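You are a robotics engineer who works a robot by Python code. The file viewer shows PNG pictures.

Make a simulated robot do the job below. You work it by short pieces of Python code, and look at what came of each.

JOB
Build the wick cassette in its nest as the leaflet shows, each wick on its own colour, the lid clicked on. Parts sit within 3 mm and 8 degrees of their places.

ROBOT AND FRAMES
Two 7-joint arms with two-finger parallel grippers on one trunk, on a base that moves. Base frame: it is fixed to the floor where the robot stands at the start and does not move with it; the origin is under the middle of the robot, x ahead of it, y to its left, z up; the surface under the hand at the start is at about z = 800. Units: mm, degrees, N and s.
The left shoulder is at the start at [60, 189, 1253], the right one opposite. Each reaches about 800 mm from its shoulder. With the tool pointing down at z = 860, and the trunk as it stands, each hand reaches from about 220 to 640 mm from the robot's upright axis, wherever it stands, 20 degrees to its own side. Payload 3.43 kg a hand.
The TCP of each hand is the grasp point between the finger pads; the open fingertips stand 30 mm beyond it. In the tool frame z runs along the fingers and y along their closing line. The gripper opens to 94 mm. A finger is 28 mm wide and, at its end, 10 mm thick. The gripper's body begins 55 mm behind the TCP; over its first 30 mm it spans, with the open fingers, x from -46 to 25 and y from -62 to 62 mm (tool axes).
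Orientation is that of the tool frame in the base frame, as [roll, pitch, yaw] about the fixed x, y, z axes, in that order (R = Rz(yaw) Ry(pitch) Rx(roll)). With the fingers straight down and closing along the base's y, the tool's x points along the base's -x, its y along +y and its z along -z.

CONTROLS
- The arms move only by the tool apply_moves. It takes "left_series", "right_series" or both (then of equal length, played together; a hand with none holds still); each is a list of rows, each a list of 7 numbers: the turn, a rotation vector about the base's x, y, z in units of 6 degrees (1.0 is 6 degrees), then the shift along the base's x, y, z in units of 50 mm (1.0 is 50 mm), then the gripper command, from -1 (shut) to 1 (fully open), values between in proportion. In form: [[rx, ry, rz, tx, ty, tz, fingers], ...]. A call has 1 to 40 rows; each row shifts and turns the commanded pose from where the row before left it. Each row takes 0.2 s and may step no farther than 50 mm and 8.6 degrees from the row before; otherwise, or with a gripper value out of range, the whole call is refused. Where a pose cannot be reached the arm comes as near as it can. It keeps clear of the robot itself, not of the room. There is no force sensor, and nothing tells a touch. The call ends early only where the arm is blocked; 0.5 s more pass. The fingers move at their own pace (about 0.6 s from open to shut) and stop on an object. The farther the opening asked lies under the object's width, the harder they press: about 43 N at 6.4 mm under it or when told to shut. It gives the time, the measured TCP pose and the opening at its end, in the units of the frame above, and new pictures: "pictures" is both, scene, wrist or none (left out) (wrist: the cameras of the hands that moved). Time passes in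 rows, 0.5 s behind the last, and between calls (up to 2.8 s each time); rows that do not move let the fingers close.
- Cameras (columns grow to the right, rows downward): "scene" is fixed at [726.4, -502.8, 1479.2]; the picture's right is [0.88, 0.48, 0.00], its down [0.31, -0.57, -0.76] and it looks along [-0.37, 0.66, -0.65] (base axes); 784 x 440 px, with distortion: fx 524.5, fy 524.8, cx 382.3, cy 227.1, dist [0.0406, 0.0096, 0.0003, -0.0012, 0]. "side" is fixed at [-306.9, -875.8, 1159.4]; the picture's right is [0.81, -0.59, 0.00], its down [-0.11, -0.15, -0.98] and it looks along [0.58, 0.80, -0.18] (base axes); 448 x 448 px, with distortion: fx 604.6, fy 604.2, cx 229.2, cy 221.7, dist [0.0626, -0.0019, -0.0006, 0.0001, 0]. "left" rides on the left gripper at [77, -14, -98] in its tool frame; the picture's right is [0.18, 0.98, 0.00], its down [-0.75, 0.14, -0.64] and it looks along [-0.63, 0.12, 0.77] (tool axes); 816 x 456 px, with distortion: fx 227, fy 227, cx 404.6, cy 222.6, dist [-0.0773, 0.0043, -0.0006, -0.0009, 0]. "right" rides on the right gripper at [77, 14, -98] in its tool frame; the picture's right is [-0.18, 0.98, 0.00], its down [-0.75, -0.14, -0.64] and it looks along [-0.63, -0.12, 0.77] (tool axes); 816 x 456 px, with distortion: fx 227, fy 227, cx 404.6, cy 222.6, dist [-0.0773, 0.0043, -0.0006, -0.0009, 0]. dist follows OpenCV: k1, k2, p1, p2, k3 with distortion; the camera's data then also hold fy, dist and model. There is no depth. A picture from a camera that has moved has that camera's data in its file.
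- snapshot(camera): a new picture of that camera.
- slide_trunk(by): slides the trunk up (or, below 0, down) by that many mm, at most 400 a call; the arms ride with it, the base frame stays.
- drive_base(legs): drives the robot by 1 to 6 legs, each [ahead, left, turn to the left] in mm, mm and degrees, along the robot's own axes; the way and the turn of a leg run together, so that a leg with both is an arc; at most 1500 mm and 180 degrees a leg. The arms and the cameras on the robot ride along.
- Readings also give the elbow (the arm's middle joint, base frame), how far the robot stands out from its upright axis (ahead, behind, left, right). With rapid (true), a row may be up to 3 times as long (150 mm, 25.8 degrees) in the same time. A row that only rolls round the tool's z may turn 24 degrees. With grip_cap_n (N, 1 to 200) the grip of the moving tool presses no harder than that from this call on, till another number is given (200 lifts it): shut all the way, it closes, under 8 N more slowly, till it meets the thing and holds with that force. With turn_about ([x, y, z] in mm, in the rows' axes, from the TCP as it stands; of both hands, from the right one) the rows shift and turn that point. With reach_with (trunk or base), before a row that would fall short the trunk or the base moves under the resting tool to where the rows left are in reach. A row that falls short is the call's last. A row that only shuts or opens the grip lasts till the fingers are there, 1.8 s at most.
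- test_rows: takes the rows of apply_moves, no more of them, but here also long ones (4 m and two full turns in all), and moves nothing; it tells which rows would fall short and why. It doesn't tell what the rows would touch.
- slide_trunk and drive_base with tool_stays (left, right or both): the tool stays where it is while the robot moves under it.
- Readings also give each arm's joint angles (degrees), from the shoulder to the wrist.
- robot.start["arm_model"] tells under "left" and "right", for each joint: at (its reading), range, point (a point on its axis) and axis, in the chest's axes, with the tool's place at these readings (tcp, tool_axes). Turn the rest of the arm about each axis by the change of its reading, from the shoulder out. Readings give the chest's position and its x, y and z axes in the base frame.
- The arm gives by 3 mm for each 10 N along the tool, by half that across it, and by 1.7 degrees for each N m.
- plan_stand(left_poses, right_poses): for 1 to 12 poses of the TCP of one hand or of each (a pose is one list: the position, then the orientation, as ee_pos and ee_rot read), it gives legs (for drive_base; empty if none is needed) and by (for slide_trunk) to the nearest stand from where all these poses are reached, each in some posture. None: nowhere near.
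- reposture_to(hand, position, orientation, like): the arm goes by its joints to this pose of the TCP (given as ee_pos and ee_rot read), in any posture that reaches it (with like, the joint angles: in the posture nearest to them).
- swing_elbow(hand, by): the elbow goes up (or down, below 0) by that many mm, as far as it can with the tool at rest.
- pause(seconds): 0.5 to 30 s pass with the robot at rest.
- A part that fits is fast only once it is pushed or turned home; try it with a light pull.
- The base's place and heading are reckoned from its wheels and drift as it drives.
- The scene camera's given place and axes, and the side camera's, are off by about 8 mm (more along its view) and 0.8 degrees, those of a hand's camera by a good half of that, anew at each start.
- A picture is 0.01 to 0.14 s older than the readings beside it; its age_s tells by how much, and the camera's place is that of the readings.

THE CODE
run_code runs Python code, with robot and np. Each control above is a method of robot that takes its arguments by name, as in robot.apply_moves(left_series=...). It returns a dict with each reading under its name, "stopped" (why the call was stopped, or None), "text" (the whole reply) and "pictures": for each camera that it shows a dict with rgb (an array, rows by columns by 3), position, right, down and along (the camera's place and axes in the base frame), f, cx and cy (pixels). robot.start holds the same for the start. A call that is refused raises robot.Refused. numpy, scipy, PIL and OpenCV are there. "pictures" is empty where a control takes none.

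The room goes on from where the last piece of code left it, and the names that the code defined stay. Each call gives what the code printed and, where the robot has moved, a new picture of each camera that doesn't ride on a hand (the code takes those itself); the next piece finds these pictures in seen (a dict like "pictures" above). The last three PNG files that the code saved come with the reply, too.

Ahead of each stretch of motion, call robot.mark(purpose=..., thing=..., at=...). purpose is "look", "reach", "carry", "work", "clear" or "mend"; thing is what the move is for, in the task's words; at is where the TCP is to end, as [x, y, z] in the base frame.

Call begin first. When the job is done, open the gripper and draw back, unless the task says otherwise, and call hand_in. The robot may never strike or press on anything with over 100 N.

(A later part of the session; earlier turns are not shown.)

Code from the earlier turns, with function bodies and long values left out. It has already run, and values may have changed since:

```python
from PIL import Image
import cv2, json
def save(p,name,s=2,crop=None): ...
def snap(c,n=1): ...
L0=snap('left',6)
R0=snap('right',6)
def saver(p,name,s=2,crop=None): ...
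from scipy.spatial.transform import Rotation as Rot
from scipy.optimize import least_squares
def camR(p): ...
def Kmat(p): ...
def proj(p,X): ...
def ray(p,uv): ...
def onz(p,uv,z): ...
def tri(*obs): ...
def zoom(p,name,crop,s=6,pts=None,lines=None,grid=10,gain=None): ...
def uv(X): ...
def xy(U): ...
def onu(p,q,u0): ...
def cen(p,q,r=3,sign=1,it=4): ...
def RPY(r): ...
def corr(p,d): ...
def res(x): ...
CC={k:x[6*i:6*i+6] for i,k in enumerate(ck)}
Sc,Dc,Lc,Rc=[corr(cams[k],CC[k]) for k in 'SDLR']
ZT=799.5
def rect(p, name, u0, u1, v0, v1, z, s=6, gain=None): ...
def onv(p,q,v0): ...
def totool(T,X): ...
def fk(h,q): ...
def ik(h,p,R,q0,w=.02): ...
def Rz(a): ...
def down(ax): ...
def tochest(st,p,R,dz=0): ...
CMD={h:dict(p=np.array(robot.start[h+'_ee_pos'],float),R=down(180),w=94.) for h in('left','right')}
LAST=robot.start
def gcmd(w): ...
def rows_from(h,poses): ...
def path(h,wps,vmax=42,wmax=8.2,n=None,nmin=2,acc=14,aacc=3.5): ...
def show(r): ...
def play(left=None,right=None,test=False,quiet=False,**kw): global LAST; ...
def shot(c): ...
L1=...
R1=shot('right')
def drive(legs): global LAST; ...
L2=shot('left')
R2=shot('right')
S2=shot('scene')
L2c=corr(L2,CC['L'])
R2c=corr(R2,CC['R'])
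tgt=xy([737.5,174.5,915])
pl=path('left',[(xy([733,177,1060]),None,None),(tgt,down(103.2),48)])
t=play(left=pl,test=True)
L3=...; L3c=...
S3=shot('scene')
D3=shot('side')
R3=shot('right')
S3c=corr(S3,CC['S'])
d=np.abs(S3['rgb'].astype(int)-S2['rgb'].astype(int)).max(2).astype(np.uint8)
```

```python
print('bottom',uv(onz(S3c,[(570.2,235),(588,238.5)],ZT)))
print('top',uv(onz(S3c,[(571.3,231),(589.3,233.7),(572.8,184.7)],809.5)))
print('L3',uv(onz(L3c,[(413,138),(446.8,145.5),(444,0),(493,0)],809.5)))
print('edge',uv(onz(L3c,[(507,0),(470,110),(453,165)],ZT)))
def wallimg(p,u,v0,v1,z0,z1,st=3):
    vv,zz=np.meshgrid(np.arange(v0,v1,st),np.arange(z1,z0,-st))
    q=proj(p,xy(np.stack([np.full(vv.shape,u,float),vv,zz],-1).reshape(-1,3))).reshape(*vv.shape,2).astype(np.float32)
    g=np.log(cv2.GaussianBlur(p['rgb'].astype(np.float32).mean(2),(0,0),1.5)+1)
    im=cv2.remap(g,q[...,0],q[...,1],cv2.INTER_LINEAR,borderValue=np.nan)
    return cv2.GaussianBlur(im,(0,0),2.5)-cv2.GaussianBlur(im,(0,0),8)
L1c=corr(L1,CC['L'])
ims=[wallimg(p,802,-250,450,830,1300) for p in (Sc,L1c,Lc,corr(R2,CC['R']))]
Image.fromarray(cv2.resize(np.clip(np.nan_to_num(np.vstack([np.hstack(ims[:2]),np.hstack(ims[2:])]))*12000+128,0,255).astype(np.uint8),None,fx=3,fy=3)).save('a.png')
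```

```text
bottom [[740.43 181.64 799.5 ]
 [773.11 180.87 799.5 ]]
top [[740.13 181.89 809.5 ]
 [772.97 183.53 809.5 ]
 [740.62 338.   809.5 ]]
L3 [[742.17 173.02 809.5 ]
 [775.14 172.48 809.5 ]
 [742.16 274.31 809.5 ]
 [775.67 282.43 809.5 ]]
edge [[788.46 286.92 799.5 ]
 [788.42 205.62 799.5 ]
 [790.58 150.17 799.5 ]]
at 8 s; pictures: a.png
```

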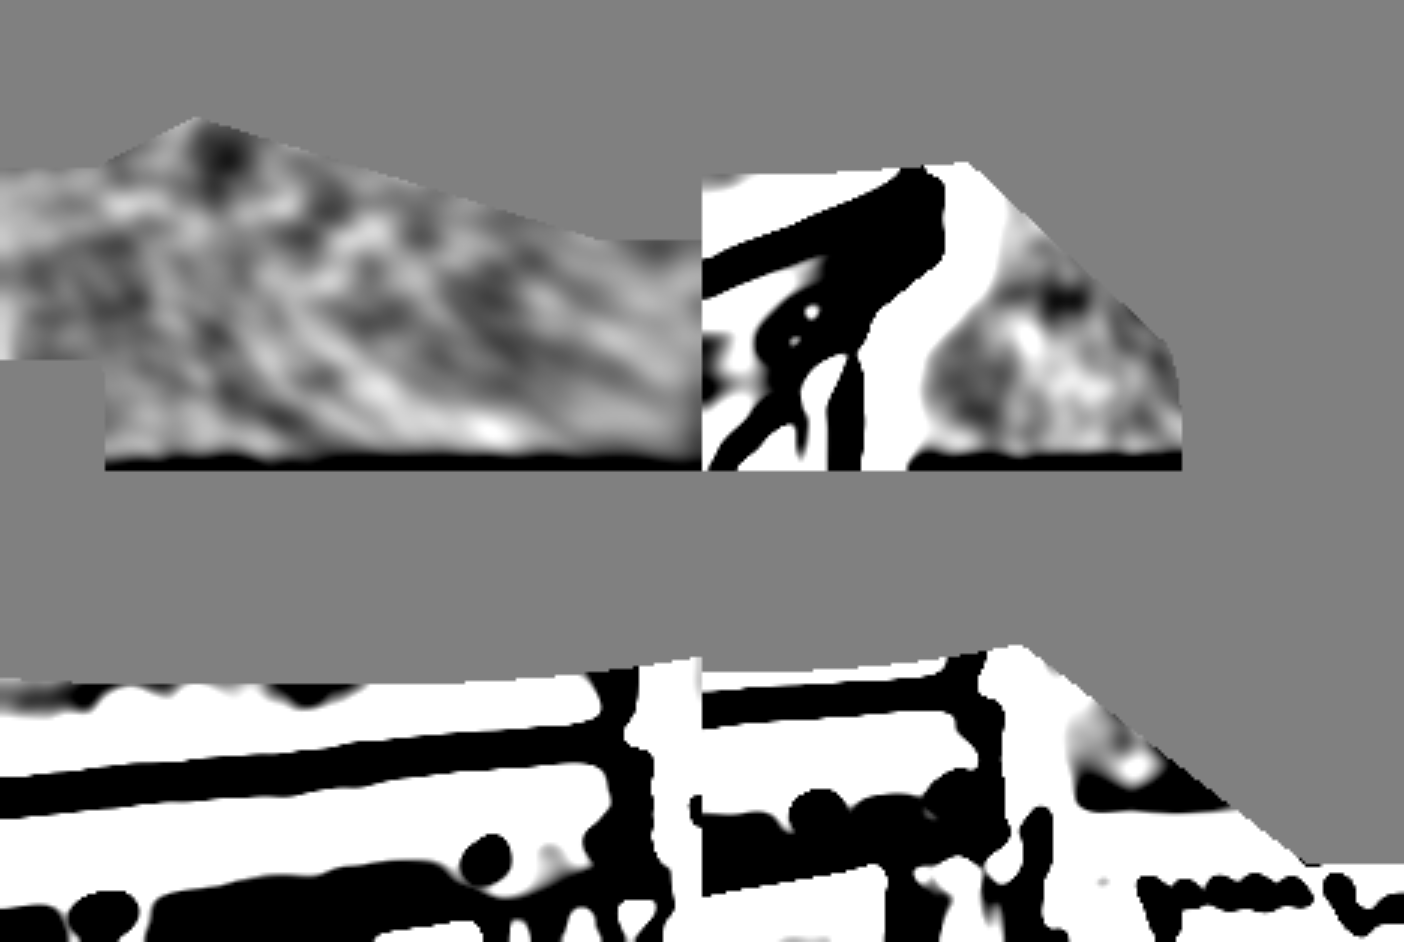

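```python
def nomcam(h):
    s=-1 if h=='left' else 1
    p0=L0 if h=='left' else R0
    Rt=RPY(robot.start[h+'_ee_rot'])
    return Rt.T@camR(p0)
print(nomcam('left').T,nomcam('right').T)
for p in (L1,L2,L3): print('L',totool(p['ee'],p['position']),np.round(p['ee'][1].T@camR(p),4).T.ravel().tolist())
for p in (R1,R2,R3): print('R',totool(p['ee'],p['position']),np.round(p['ee'][1].T@camR(p),4).T.ravel().tolist())
def toolcam(h,d=None,base=None):
    s=-1 if h=='left' else 1
    al=np.array([-0.6304,-0.1175*s,0.7673]);al/=np.linalg.norm(al)
    rt=np.cross([0,0,-1.],al);rt/=np.linalg.norm(rt)
    if rt[1]<0: rt=-rt
    dn=np.cross(al,rt)
    q=dict(base if base is not None else (L0 if h=='left' else R0));q.update(position=np.array([77.,14.*s,-98.]),right=rt,down=dn,along=al)
    return q if d is None else corr(q,d)
print({k:v for k,v in toolcam('left').items() if k in('right','down','along')})
def fingerlines(w):
    Ls=[]
    for s in(1,-1):
        y=s*w/2;yo=s*(w/2+10)
        Ls+=[[(14,y,-30),(14,y,30),(-14,y,30),(-14,y,-30)],[(14,y,30),(14,yo,30),(14,yo,5)]]
    return Ls
def dense(l,n=8): 
    l=np.array(l,float);return np.vstack([np.linspace(a,b,n) for a,b in zip(l[:-1],l[1:])])
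tc=toolcam('left',CC['L'])
zoom(L0,'a.png',(270,135,540,280),6,lines=[proj(tc,dense(l)) for l in fingerlines(94.2)],gain=(0,1.4))
zoom(L1,'b.png',(310,140,510,280),8,lines=[proj(tc,dense(l)) for l in fingerlines(50.1)],gain=(0,1.4))
tc=toolcam('right',CC['R'])
zoom(R2,'c.png',(270,135,560,290),5,lines=[proj(tc,dense(l)) for l in fingerlines(93.9)],gain=(0,1.4))
```

```text
[[ 0.18  0.98  0.  ]
 [-0.75  0.14 -0.64]
 [-0.63  0.12  0.77]] [[-0.18  0.98 -0.  ]
 [-0.75 -0.14 -0.64]
 [-0.63 -0.12  0.77]]
L [ 77.01 -12.16 -97.59] [0.1809, 0.9835, 0.002, -0.7537, 0.1399, -0.6422, -0.6319, 0.1147, 0.7666]
L [ 74.73 -14.37 -98.72] [0.1832, 0.9831, -0.0004, -0.7539, 0.1402, -0.6418, -0.6309, 0.1179, 0.7669]
L [ 76.41 -15.03 -95.4 ] [0.1862, 0.9825, 0.0001, -0.7526, 0.1427, -0.6428, -0.6316, 0.1196, 0.766]
R [ 76.97  14.83 -98.79] [-0.1836, 0.983, -0.0016, -0.7542, -0.1419, -0.6411, -0.6304, -0.1165, 0.7675]
R [ 76.35  13.83 -99.36] [-0.1823, 0.9832, -0.0019, -0.7541, -0.141, -0.6415, -0.631, -0.1155, 0.7672]
R [ 76.37  13.93 -98.09] [-0.1828, 0.9832, -0.0013, -0.7543, -0.1411, -0.6411, -0.6305, -0.1162, 0.7674]
{'right': array([0.18, 0.98, 0.  ]), 'down': array([-0.75,  0.14, -0.64]), 'along': array([-0.63,  0.12,  0.77])}
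at 8 s; pictures: a.png, b.png, c.png
```

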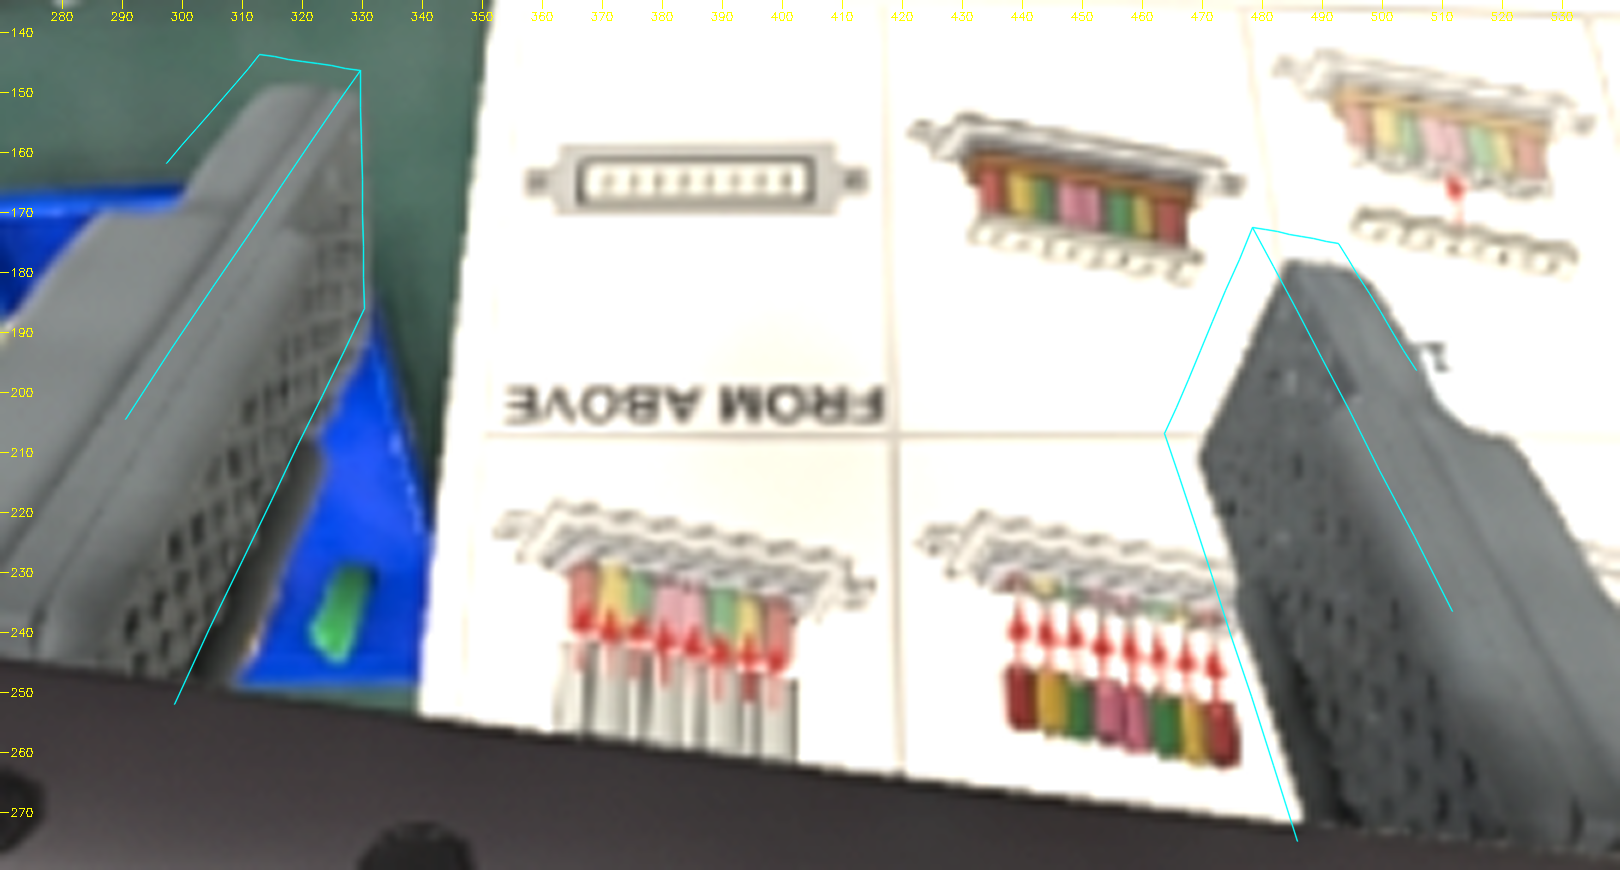

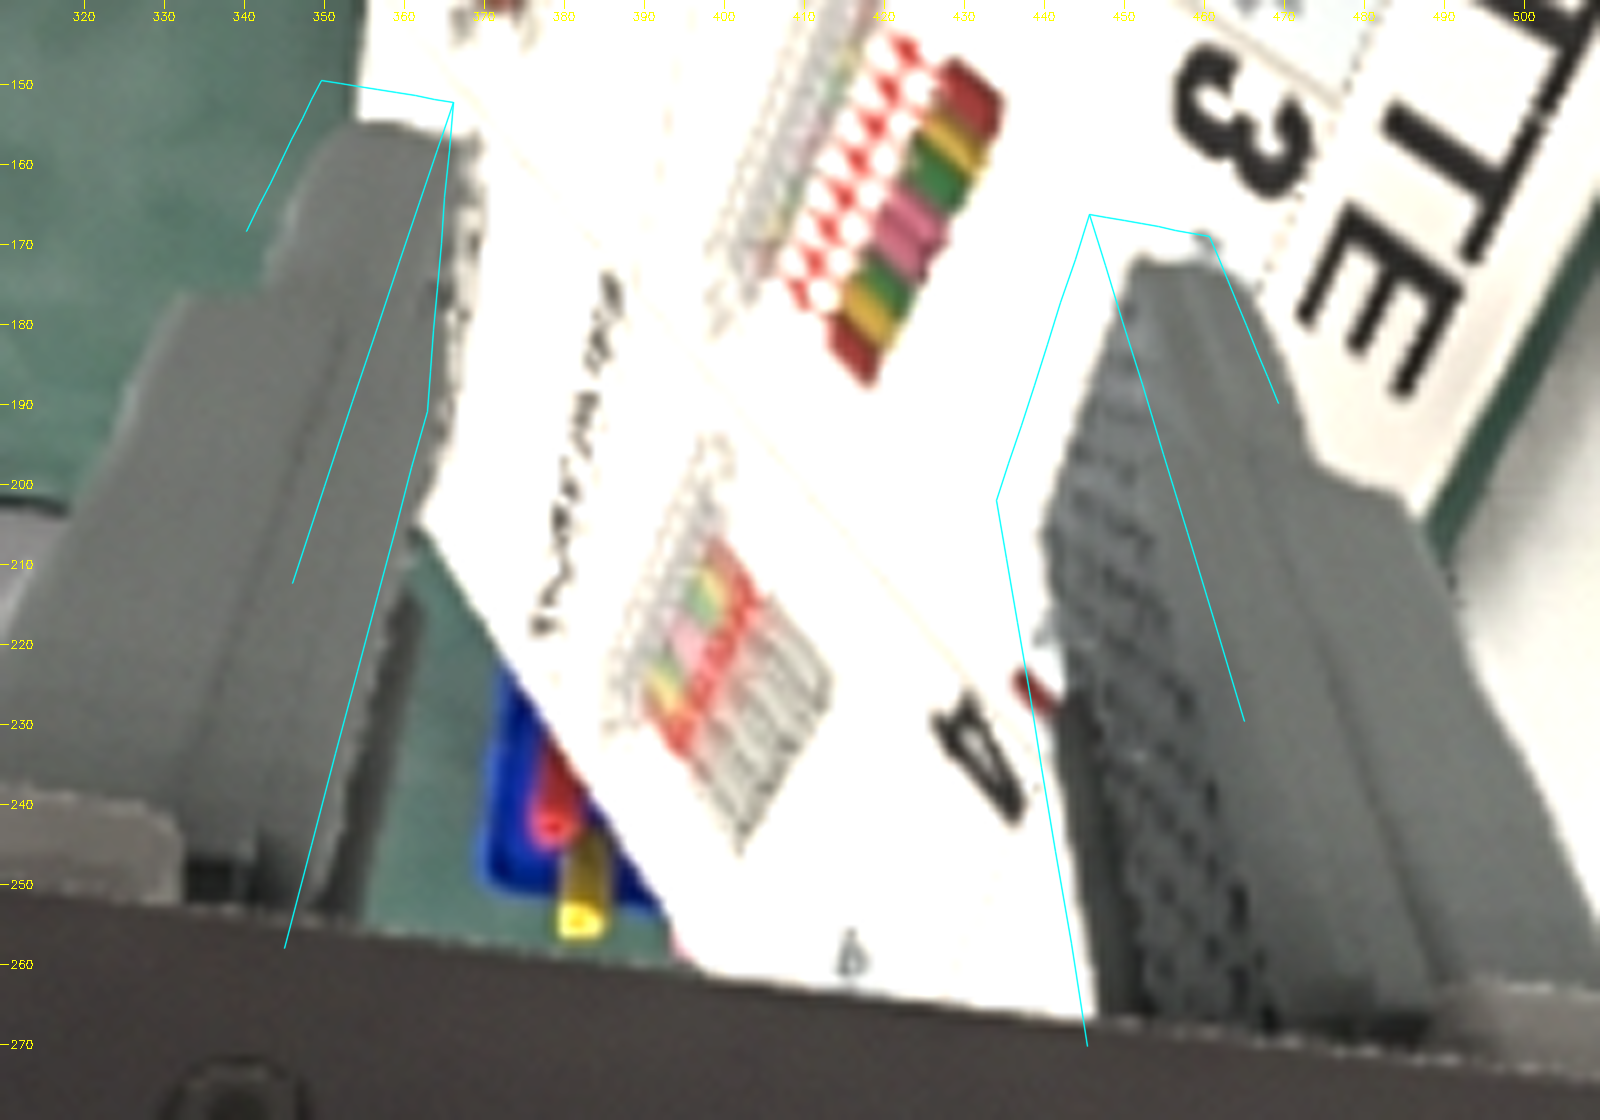

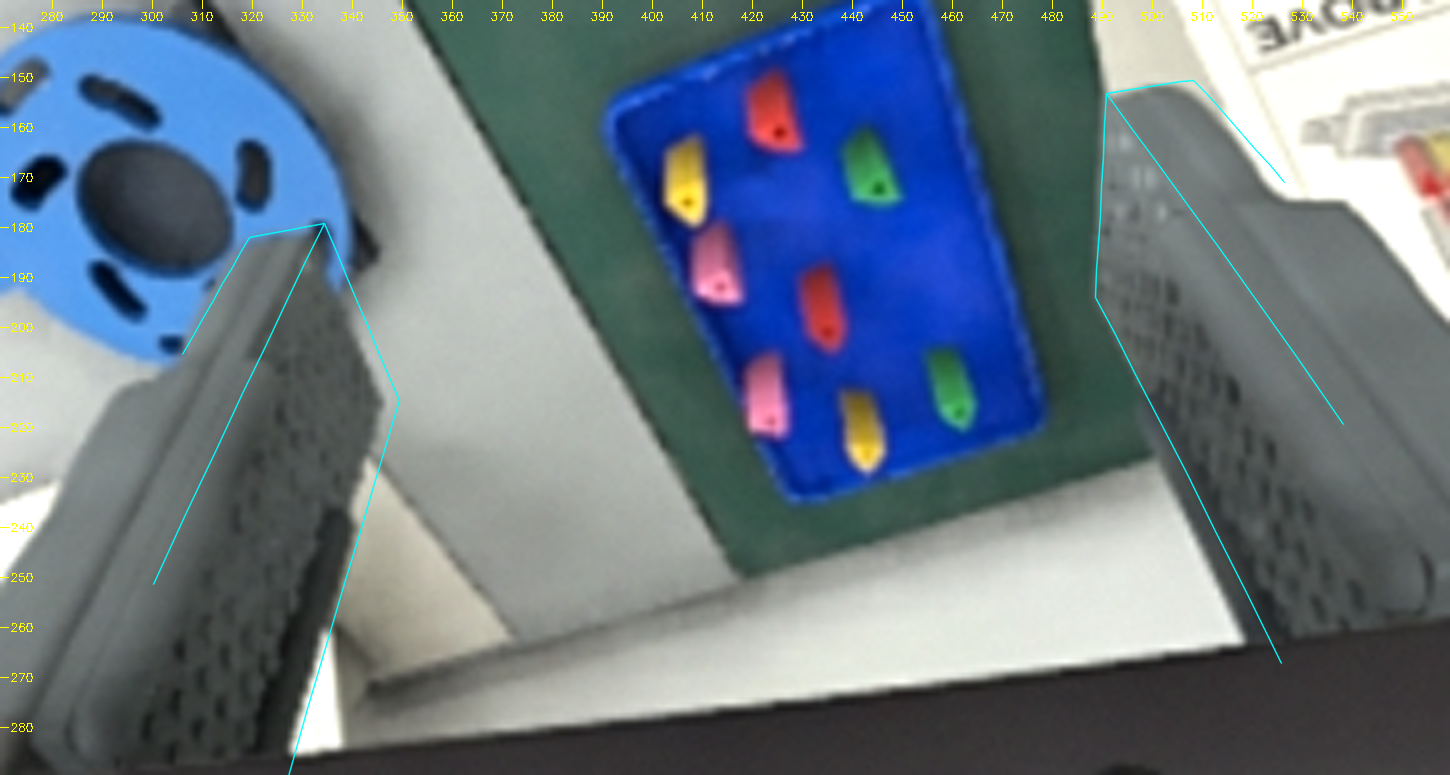

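```python
from scipy.ndimage import map_coordinates, gaussian_filter1d
def edge(p,q,n,r=3.,ch=None,pol=0,sm=.6,along=1):
    """subpixel edge near image points q along unit normals n. returns points, strength"""
    im=p['rgb'].astype(float);ts=np.arange(-r-1.5,r+1.51,.25);out=[];st=[]
    for a,b in zip(q,n):
        tn=np.array([-b[1],b[0]]);pr=0
        for o in range(-along,along+1):
            c=a+tn*o*.7+ts[:,None]*b
            pr=pr+np.stack([map_coordinates(im[...,k],[c[:,1],c[:,0]],order=1,mode='nearest') for k in range(3)],1)/(2*along+1)
        g=gaussian_filter1d(pr,sm/.25,axis=0,order=1)*4
        m=np.linalg.norm(g,axis=1) if ch is None else (np.abs(g@ch) if pol==0 else pol*(g@ch))
        m=np.where(np.abs(ts)<=r,m,-1e9);i=int(np.argmax(m))
        if m[i-1]<-1e8 or m[i+1]<-1e8: out.append(a+ts[i]*b);st.append(0);continue
        d=.5*(m[i-1]-m[i+1])/(m[i-1]-2*m[i]+m[i+1]-1e-12);out.append(a+(ts[i]+d*.25)*b);st.append(m[i])
    return np.array(out),np.array(st)
def edge2(p,a,b,N=10,r=2.5,**k):
    a=np.array(a,float);b=np.array(b,float);t=(b-a)/np.linalg.norm(b-a);n=np.array([-t[1],t[0]])
    q,s=edge(p,np.linspace(a,b,N),[n]*N,r,**k);return q[s>3]
GF={'left':dict(scr=[cen(L0,q,r,-1) for q,r in[((266.5,270),11),((339,279.5),10),((500.7,296.5),9),((555.7,300.8),8)]],
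   rail=edge2(L0,(345,253.5),(480,270.5),12),
   tips=[(94.2,1,edge2(L0,(482.5,181),(471,207),10)),(94.2,-1,edge2(L0,(329.5,153),(331,183),10)),(50.1,1,edge2(L1,(450,174),(440.5,203),10))]),
 'right':dict(scr=[cen(R0,q,r,-1) for q,r in[((260.8,317),8),((320.8,313.5),9),((496,296.5),10),((573.5,286),11)]],
   rail=edge2(R0,(340,284.5),(500,266),12),
   tips=[(93.9,-1,edge2(R2,(333,184),(345,212),10)),(93.9,1,edge2(R2,(490.5,158),(489,190),10))])}
def linedist(cam,A,B,q):
    # px distance of image pts q from 3D line AB
    d=ray(cam,q);n=np.cross(np.array(A)-cam['position'],np.array(B)-cam['position']);n/=np.linalg.norm(n);return d@n*cam['f']
def gres(dl,dr,g):
    r=[];xs,y1,y2,zs,zt,dy=g
    for h,d in(('left',dl),('right',dr)):
        c=toolcam(h,d);F=GF[h]
        r+=list(((proj(c,[(xs,-y2,zs),(xs,-y1,zs),(xs,y1,zs),(xs,y2,zs)])-F['scr'])/.5).ravel())
        r+=list(linedist(c,(25,-40,-55),(25,40,-55),F['rail'])/1.5)
        for w,s,q in F['tips']: r+=list(linedist(c,(14,s*(w/2+dy),zt),(-14,s*(w/2+dy),zt),q)/.6)
    r+=[(xs-25)/1,(zt-29.5)/1.5,dy/.5]
    return r
def f(x): return np.array(gres(x[:6],x[6:12],x[12:])+list((x[:6]-CC['L'])/[2.5,2.5,2.5,.2,.2,.2])+list((x[6:12]-CC['R'])/[2.5,2.5,2.5,.2,.2,.2]))
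s=least_squares(f,np.r_[CC['L'],CC['R'],25,20,38,-63,29.5,0],loss='soft_l1');print(s.x[:12].reshape(2,6),s.x[12:]);print(f(s.x).round(1))
HE={'left':s.x[:6],'right':s.x[6:12]};GP=s.x[12:]
print(toolcam('left',HE['left'])['position'],toolcam('right',HE['right'])['position'])
zoom(L0,'a.png',(240,135,580,320),4,pts=list(GF['left']['scr'])+list(GF['left']['rail'])+[q for t in GF['left']['tips'][:2] for q in t[2]],gain=(0,2))
```

```text
[[-0.71  1.41  1.58 -0.16 -0.11 -0.05]
 [-4.47 -1.23  5.94 -0.01  0.06 -0.15]] [ 25.01  21.81  39.9  -63.27  29.49   0.52]
[ 0.3  0.5 -0.1 -0.9 -0.6  0.1  0.5  0.1 -0.1 -0.1 -0.3  0.1  0.1 -0.1 -0.   0.2  0.2  0.1  0.1  0.1  0.1  0.1  0.2  0.4  0.1 -0.2 -0.1  0.2  0.3
  0.4  2.5  0.7  0.2  0.7 -0.4 -0.7 -0.8 -0.4 -0.7 -0.1 -0.1 -0.1 -0.4  0.1 -0.  -0.2 -0.4 -0.2  0.  -0.   0.1 -0.   0.2  0.1 -0.6  0.   0.3  0.2
  0.  -0.1  0.1  0.1 -0.1 -0.   0.1  0.  -0.  -0.2 -0.  -2.8  0.5  0.8 -0.7  0.   0.   0.1  0.1  0.4  0.1 -0.2 -0.4  0.1  0.5  0.   0.1  0.1 -0.4
 -0.5  0.  -0.   1.  -0.8 -1.9  0.6 -0.1  0.   0.1  0.4 -0.7 -0.4  0.1 -0.2 -0.2]
[ 74.81 -14.31 -97.69] [ 75.     9.08 -92.65]
at 8 s; pictures: a.png
```

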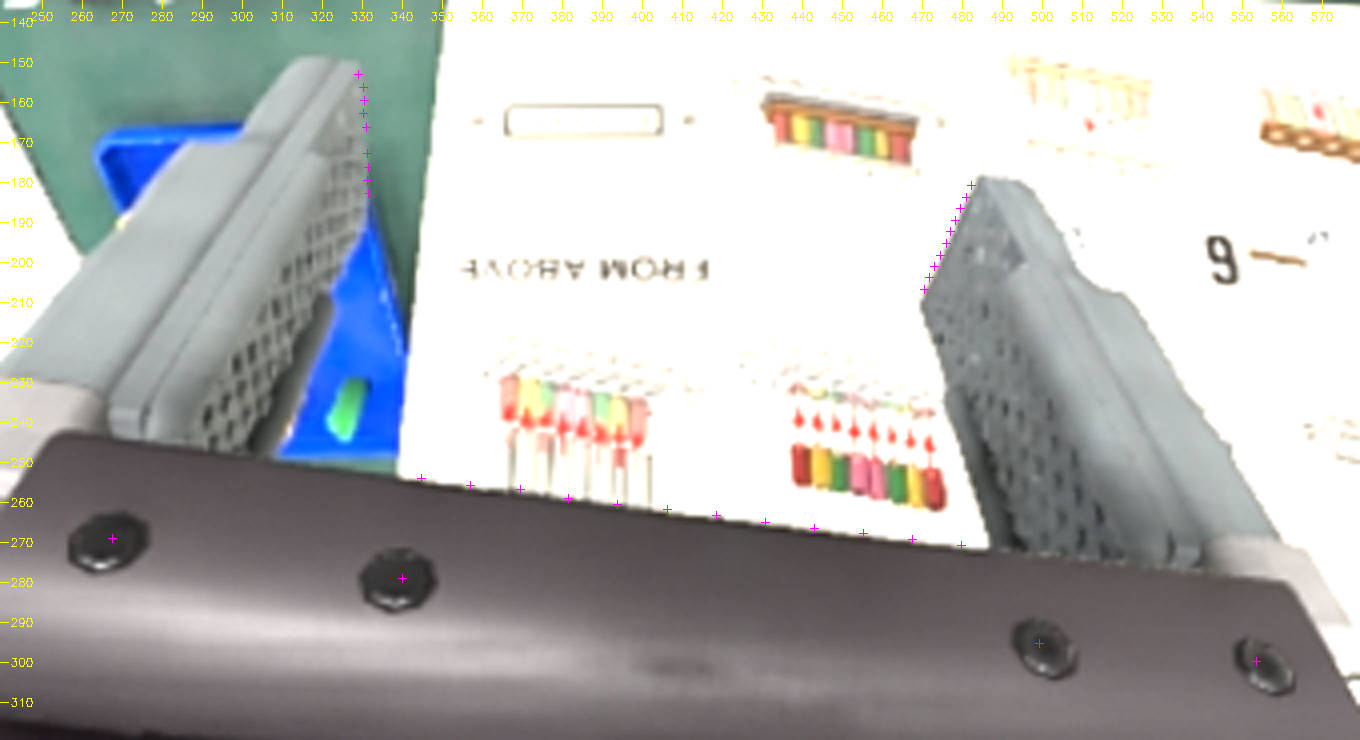

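```python
def handcam(p,T=None):
    """camera in base frame from tool pose T=(pos,R) (default: mean of the two readings)"""
    h=p['cam'];tc=toolcam(h,HE[h],p)
    if T is None: T=toolpose(p)
    q=dict(p);q['position']=T[0]+T[1]@tc['position']
    for k in('right','down','along'): q[k]=T[1]@tc[k]
    q['T']=T;return q
def toolpose(p):
    h=p['cam'];n=toolcam(h);R2=camR(p)@camR(n).T;R1=p['ee'][1]
    R=Rot.from_matrix([R1,R2]).mean().as_matrix()
    return ((p['ee'][0]+p['position']-R2@n['position'])/2,R)
L3c=handcam(L3);print(uv(L3c['T'][0]))
B=uv(onz(L3c,[(413,138),(446.8,145.5),(444,0),(493,0)],809.5));print(B)
print('edge',uv(onz(L3c,[(507,0),(470,110)],ZT)))
CMD['left']['p']=L3c['T'][0].copy()
far=B[[1,3],0].mean();vc=B[:2,1].mean()+78.3
uc=far+2.8-34
tgt=xy([uc,vc,912]);print(uv(tgt))
pl=path('left',[(tgt,down(102.9),68)])
t=play(left=pl,test=True)
if 'every row' in t:
    robot.mark(purpose='reach',thing='pin base of the cassette',at=tgt.tolist())
    r=play(left=pl)
    L4=shot('left');save(L4,'a.png');L4c=handcam(L4);print(uv(L4c['T'][0]));rect(L4c,'b.png',690,800,150,350,809.5,7,gain=(0,1.3))
```

```text
[733.74 172.37 918.88]
[[739.88 176.73 809.5 ]
 [772.39 176.13 809.5 ]
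 [740.06 276.62 809.5 ]
 [773.14 284.57 809.5 ]]
edge [[785.81 289.02 799.5 ]
 [785.61 208.77 799.5 ]]
[741.57 254.73 912.  ]
5 rows: every row is in reach
t 9.6 stopped None
  left uv [741.  254.9 909.8] -cmd [-0.6  0.1 -2.2] rot-cmd [-0.08 -0.12 -0.1 ] w 70.4 q [17.7, 60.8, 17.7, 69.4, 0.3, 31.9, -95.1]
  right uv [ 439.3 -172.8 1116.2] -cmd [-2.  -0.4  1.5] rot-cmd [-0.1  0.1  0. ] w 93.9 q [-8.0, -3.2, 29.1, 124.4, 0.0, 29.7, 8.0]
[740.96 255.71 910.19]
at 10 s; pictures: scene, side, a.png, b.png
```

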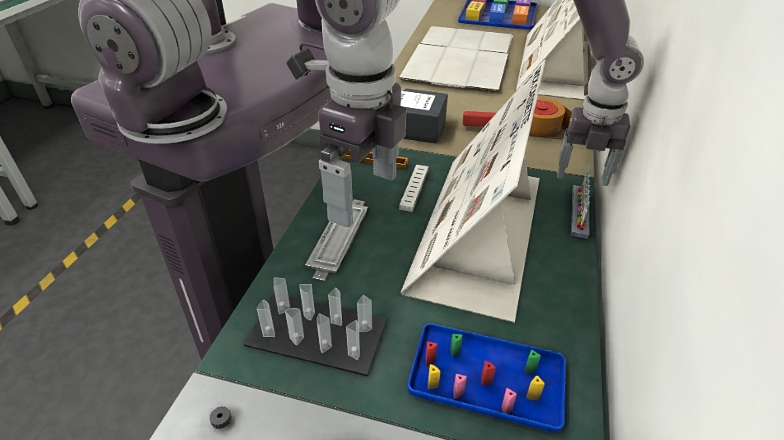

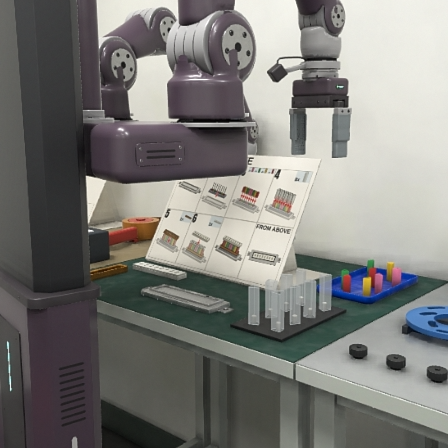

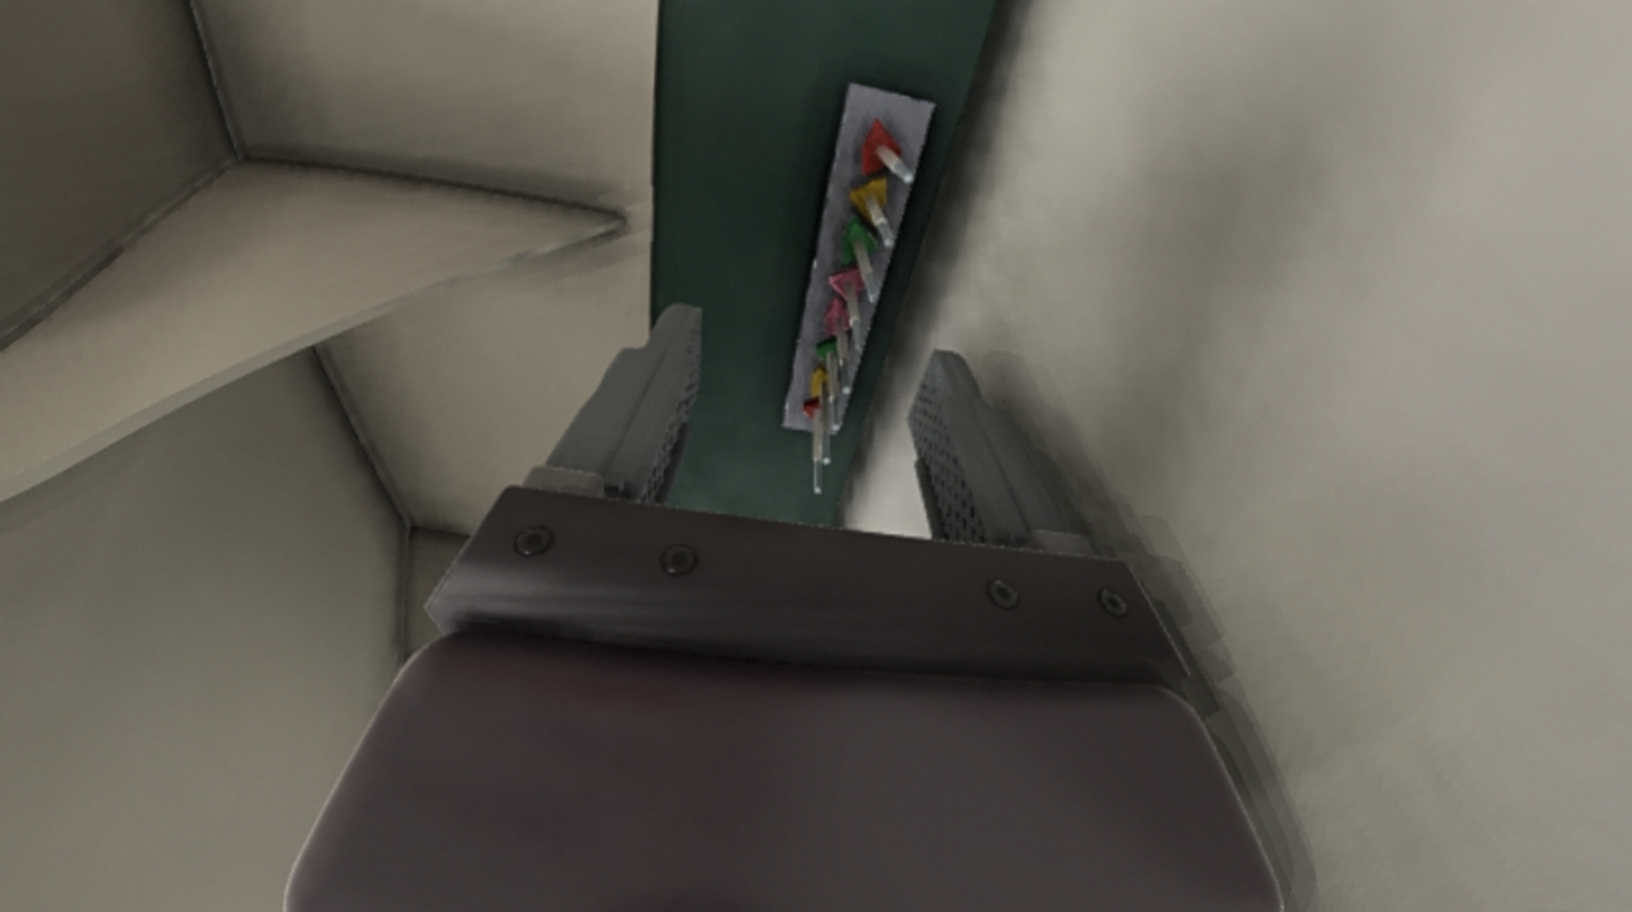

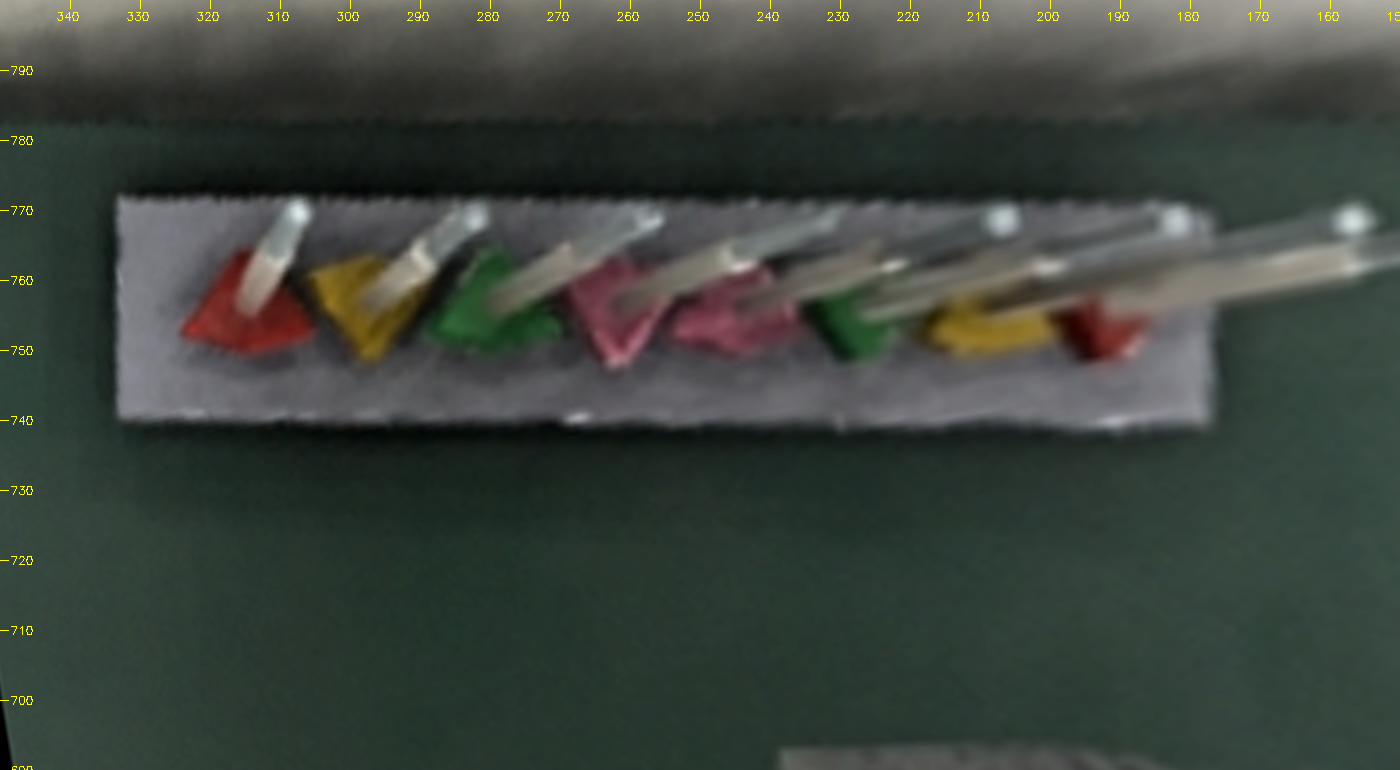

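```python
tgt=xy([741.2,254.4,834.8])
pl=path('left',[(tgt,down(102.6),None)],vmax=24,acc=9)
robot.mark(purpose='reach',thing='pin base of the cassette',at=tgt.tolist())
r=play(left=pl)
L5=shot('left');L5c=handcam(L5);print(uv(L5c['T'][0]));zoom(L5,'a.png',(300,40,540,290),4,gain=(0,1.4));rect(L5c,'b.png',690,800,150,350,809.5,7,gain=(0,1.3))
S5=shot('scene');zoom(S5,'c.png',(545,130,645,250),8,grid=10)
```

```text
t 11.3 stopped None
  left uv [741.6 256.3 835.2] -cmd [0.4 1.9 0.4] rot-cmd [-0.22  0.05  0.1 ] w 68.1 q [17.6, 74.1, 16.9, 59.5, 0.3, 29.5, -95.1]
  right uv [ 439.4 -172.8 1116.2] -cmd [-1.9 -0.3  1.5] rot-cmd [-0.1  0.1  0. ] w 93.9 q [-8.0, -3.3, 29.1, 124.5, 0.0, 29.7, 8.0]
[741.67 255.84 834.12]
at 11 s; pictures: scene, side, a.png, b.png, c.png
```

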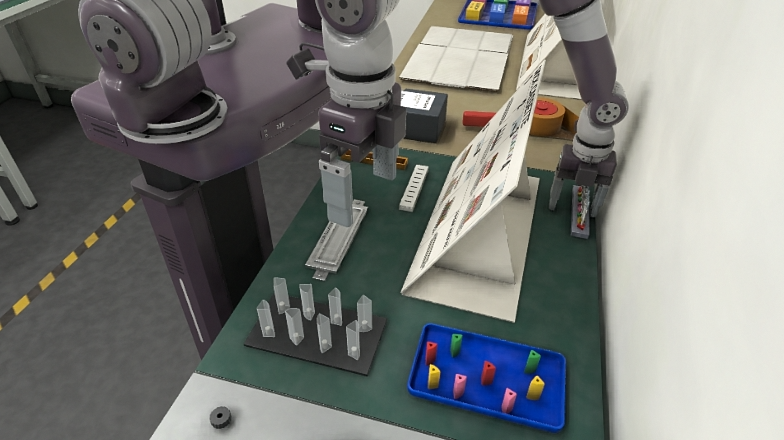

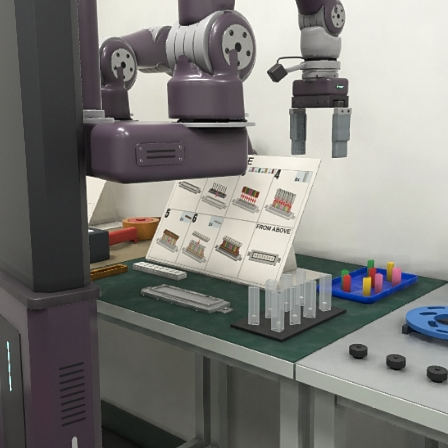

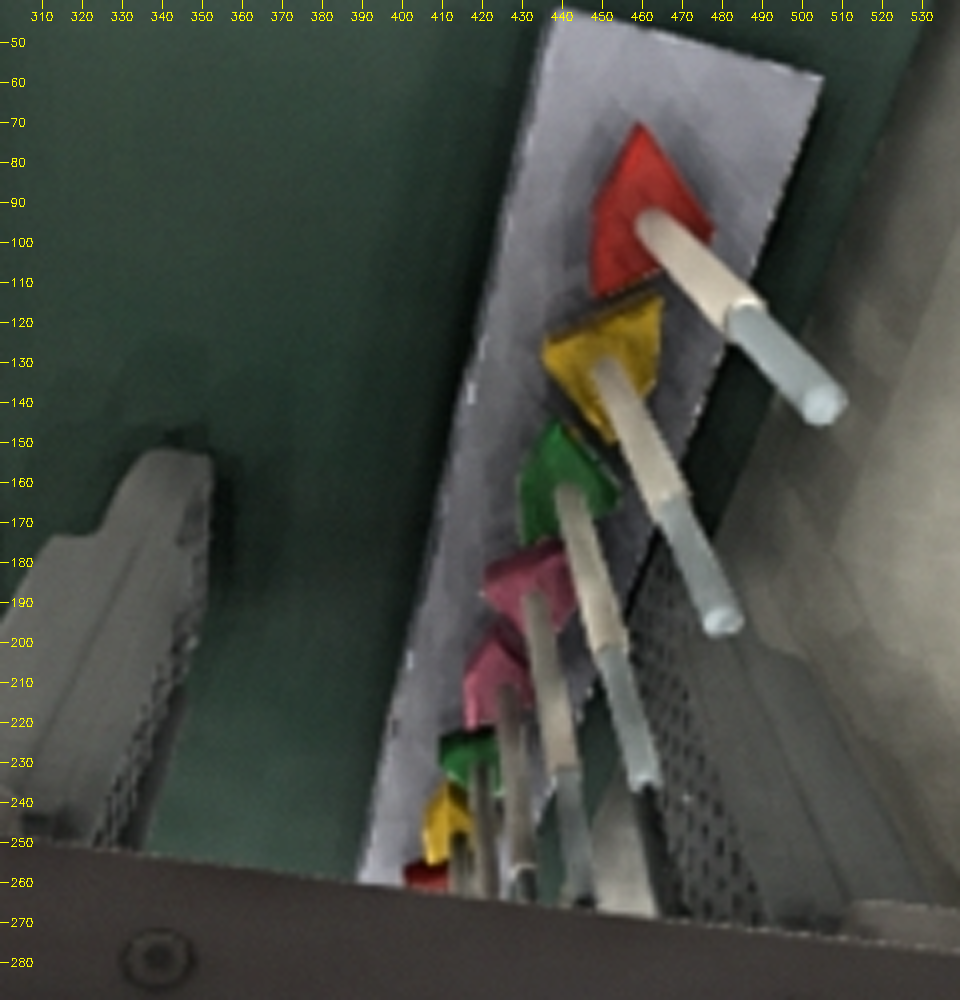

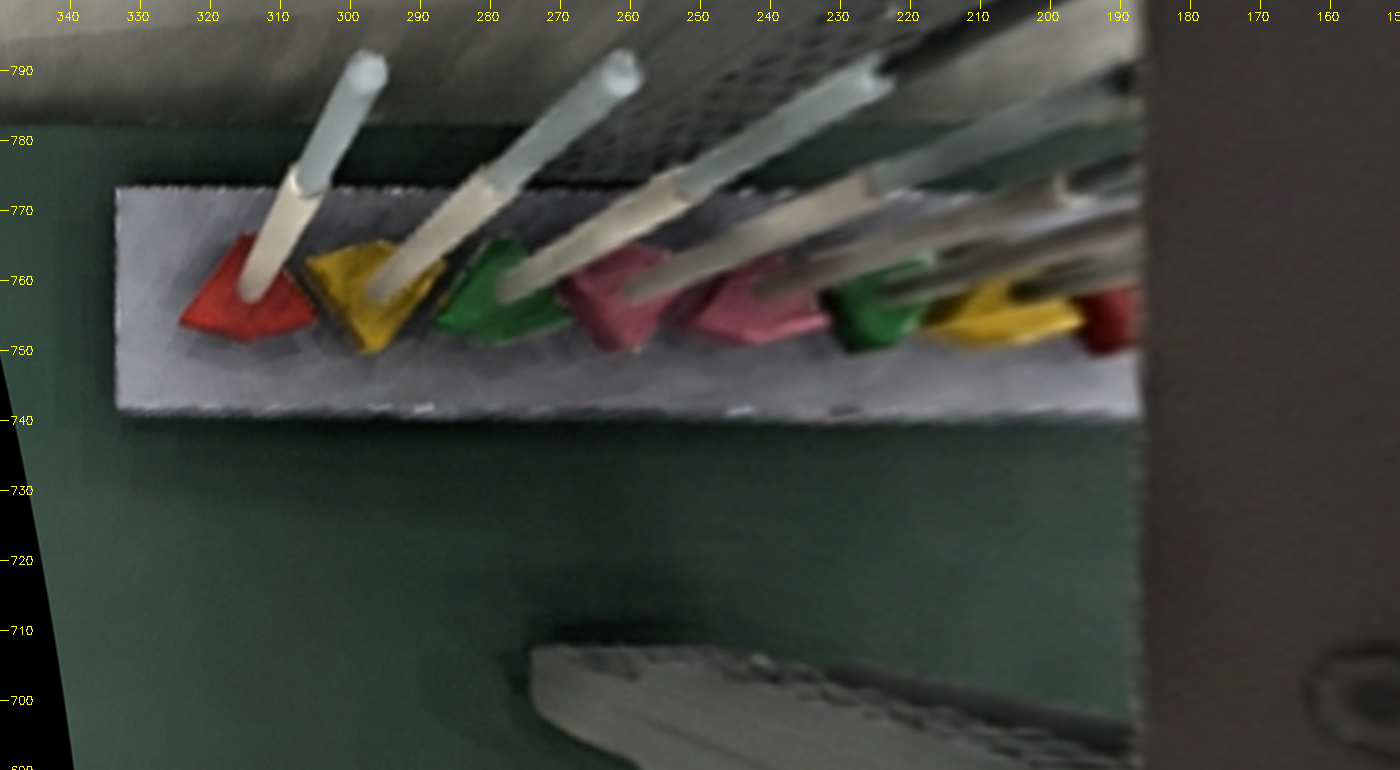

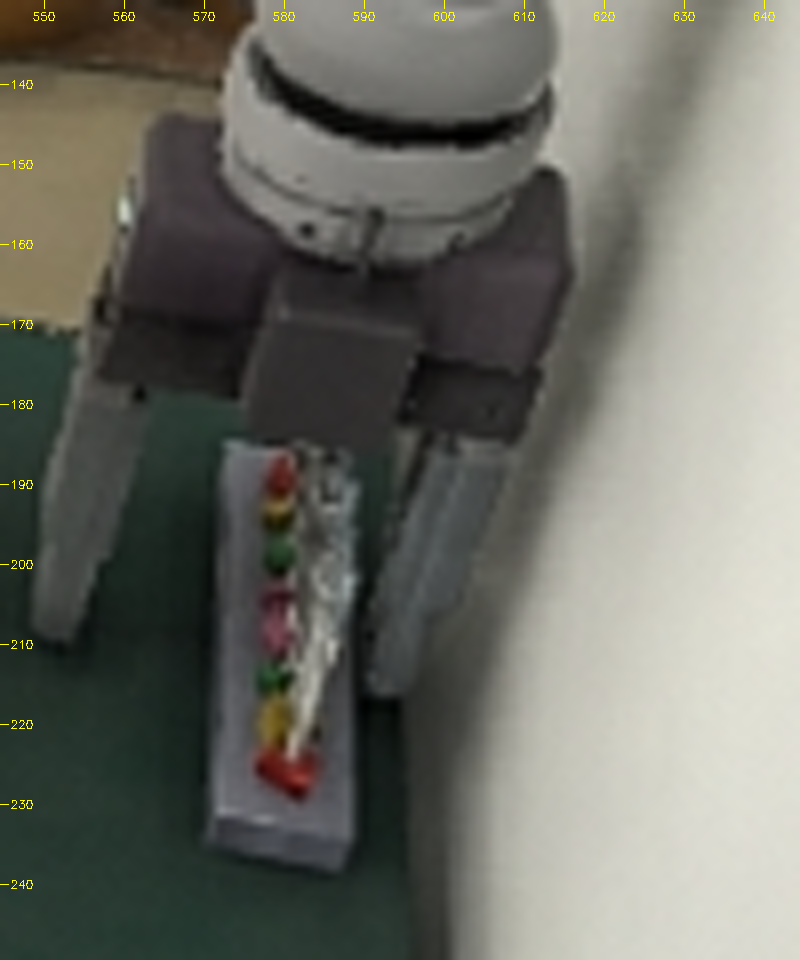

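```python
def grip(h,ws,**kw):
    c=CMD[h];return play(**{h:[(c['p'].copy(),c['R'],w) for w in ws]},**kw)
robot.mark(purpose='reach',thing='pin base of the cassette',at=CMD['left']['p'].tolist())
r=grip('left',[60,50,40,30,0],grip_cap_n=30)
L6=shot('left');L6c=handcam(L6);print(uv(L6c['T'][0]));zoom(L6,'a.png',(300,20,540,290),4,gain=(0,1.4));rect(L6c,'b.png',690,800,150,350,809.5,7,gain=(0,1.3))
```

```text
t 13.3 stopped None
  left uv [741.6 256.3 835.4] -cmd [0.4 1.9 0.6] rot-cmd [-0.24  0.15  0.2 ] w 30.3 q [17.6, 74.2, 16.8, 59.4, 0.3, 29.8, -95.2]
  right uv [ 439.3 -172.8 1116.2] -cmd [-2.  -0.4  1.5] rot-cmd [-0.1  0.1  0. ] w 93.9 q [-8.0, -3.2, 29.1, 124.4, 0.0, 29.7, 8.0]
[741.79 255.55 834.64]
at 13 s; pictures: scene, side, a.png, b.png
```

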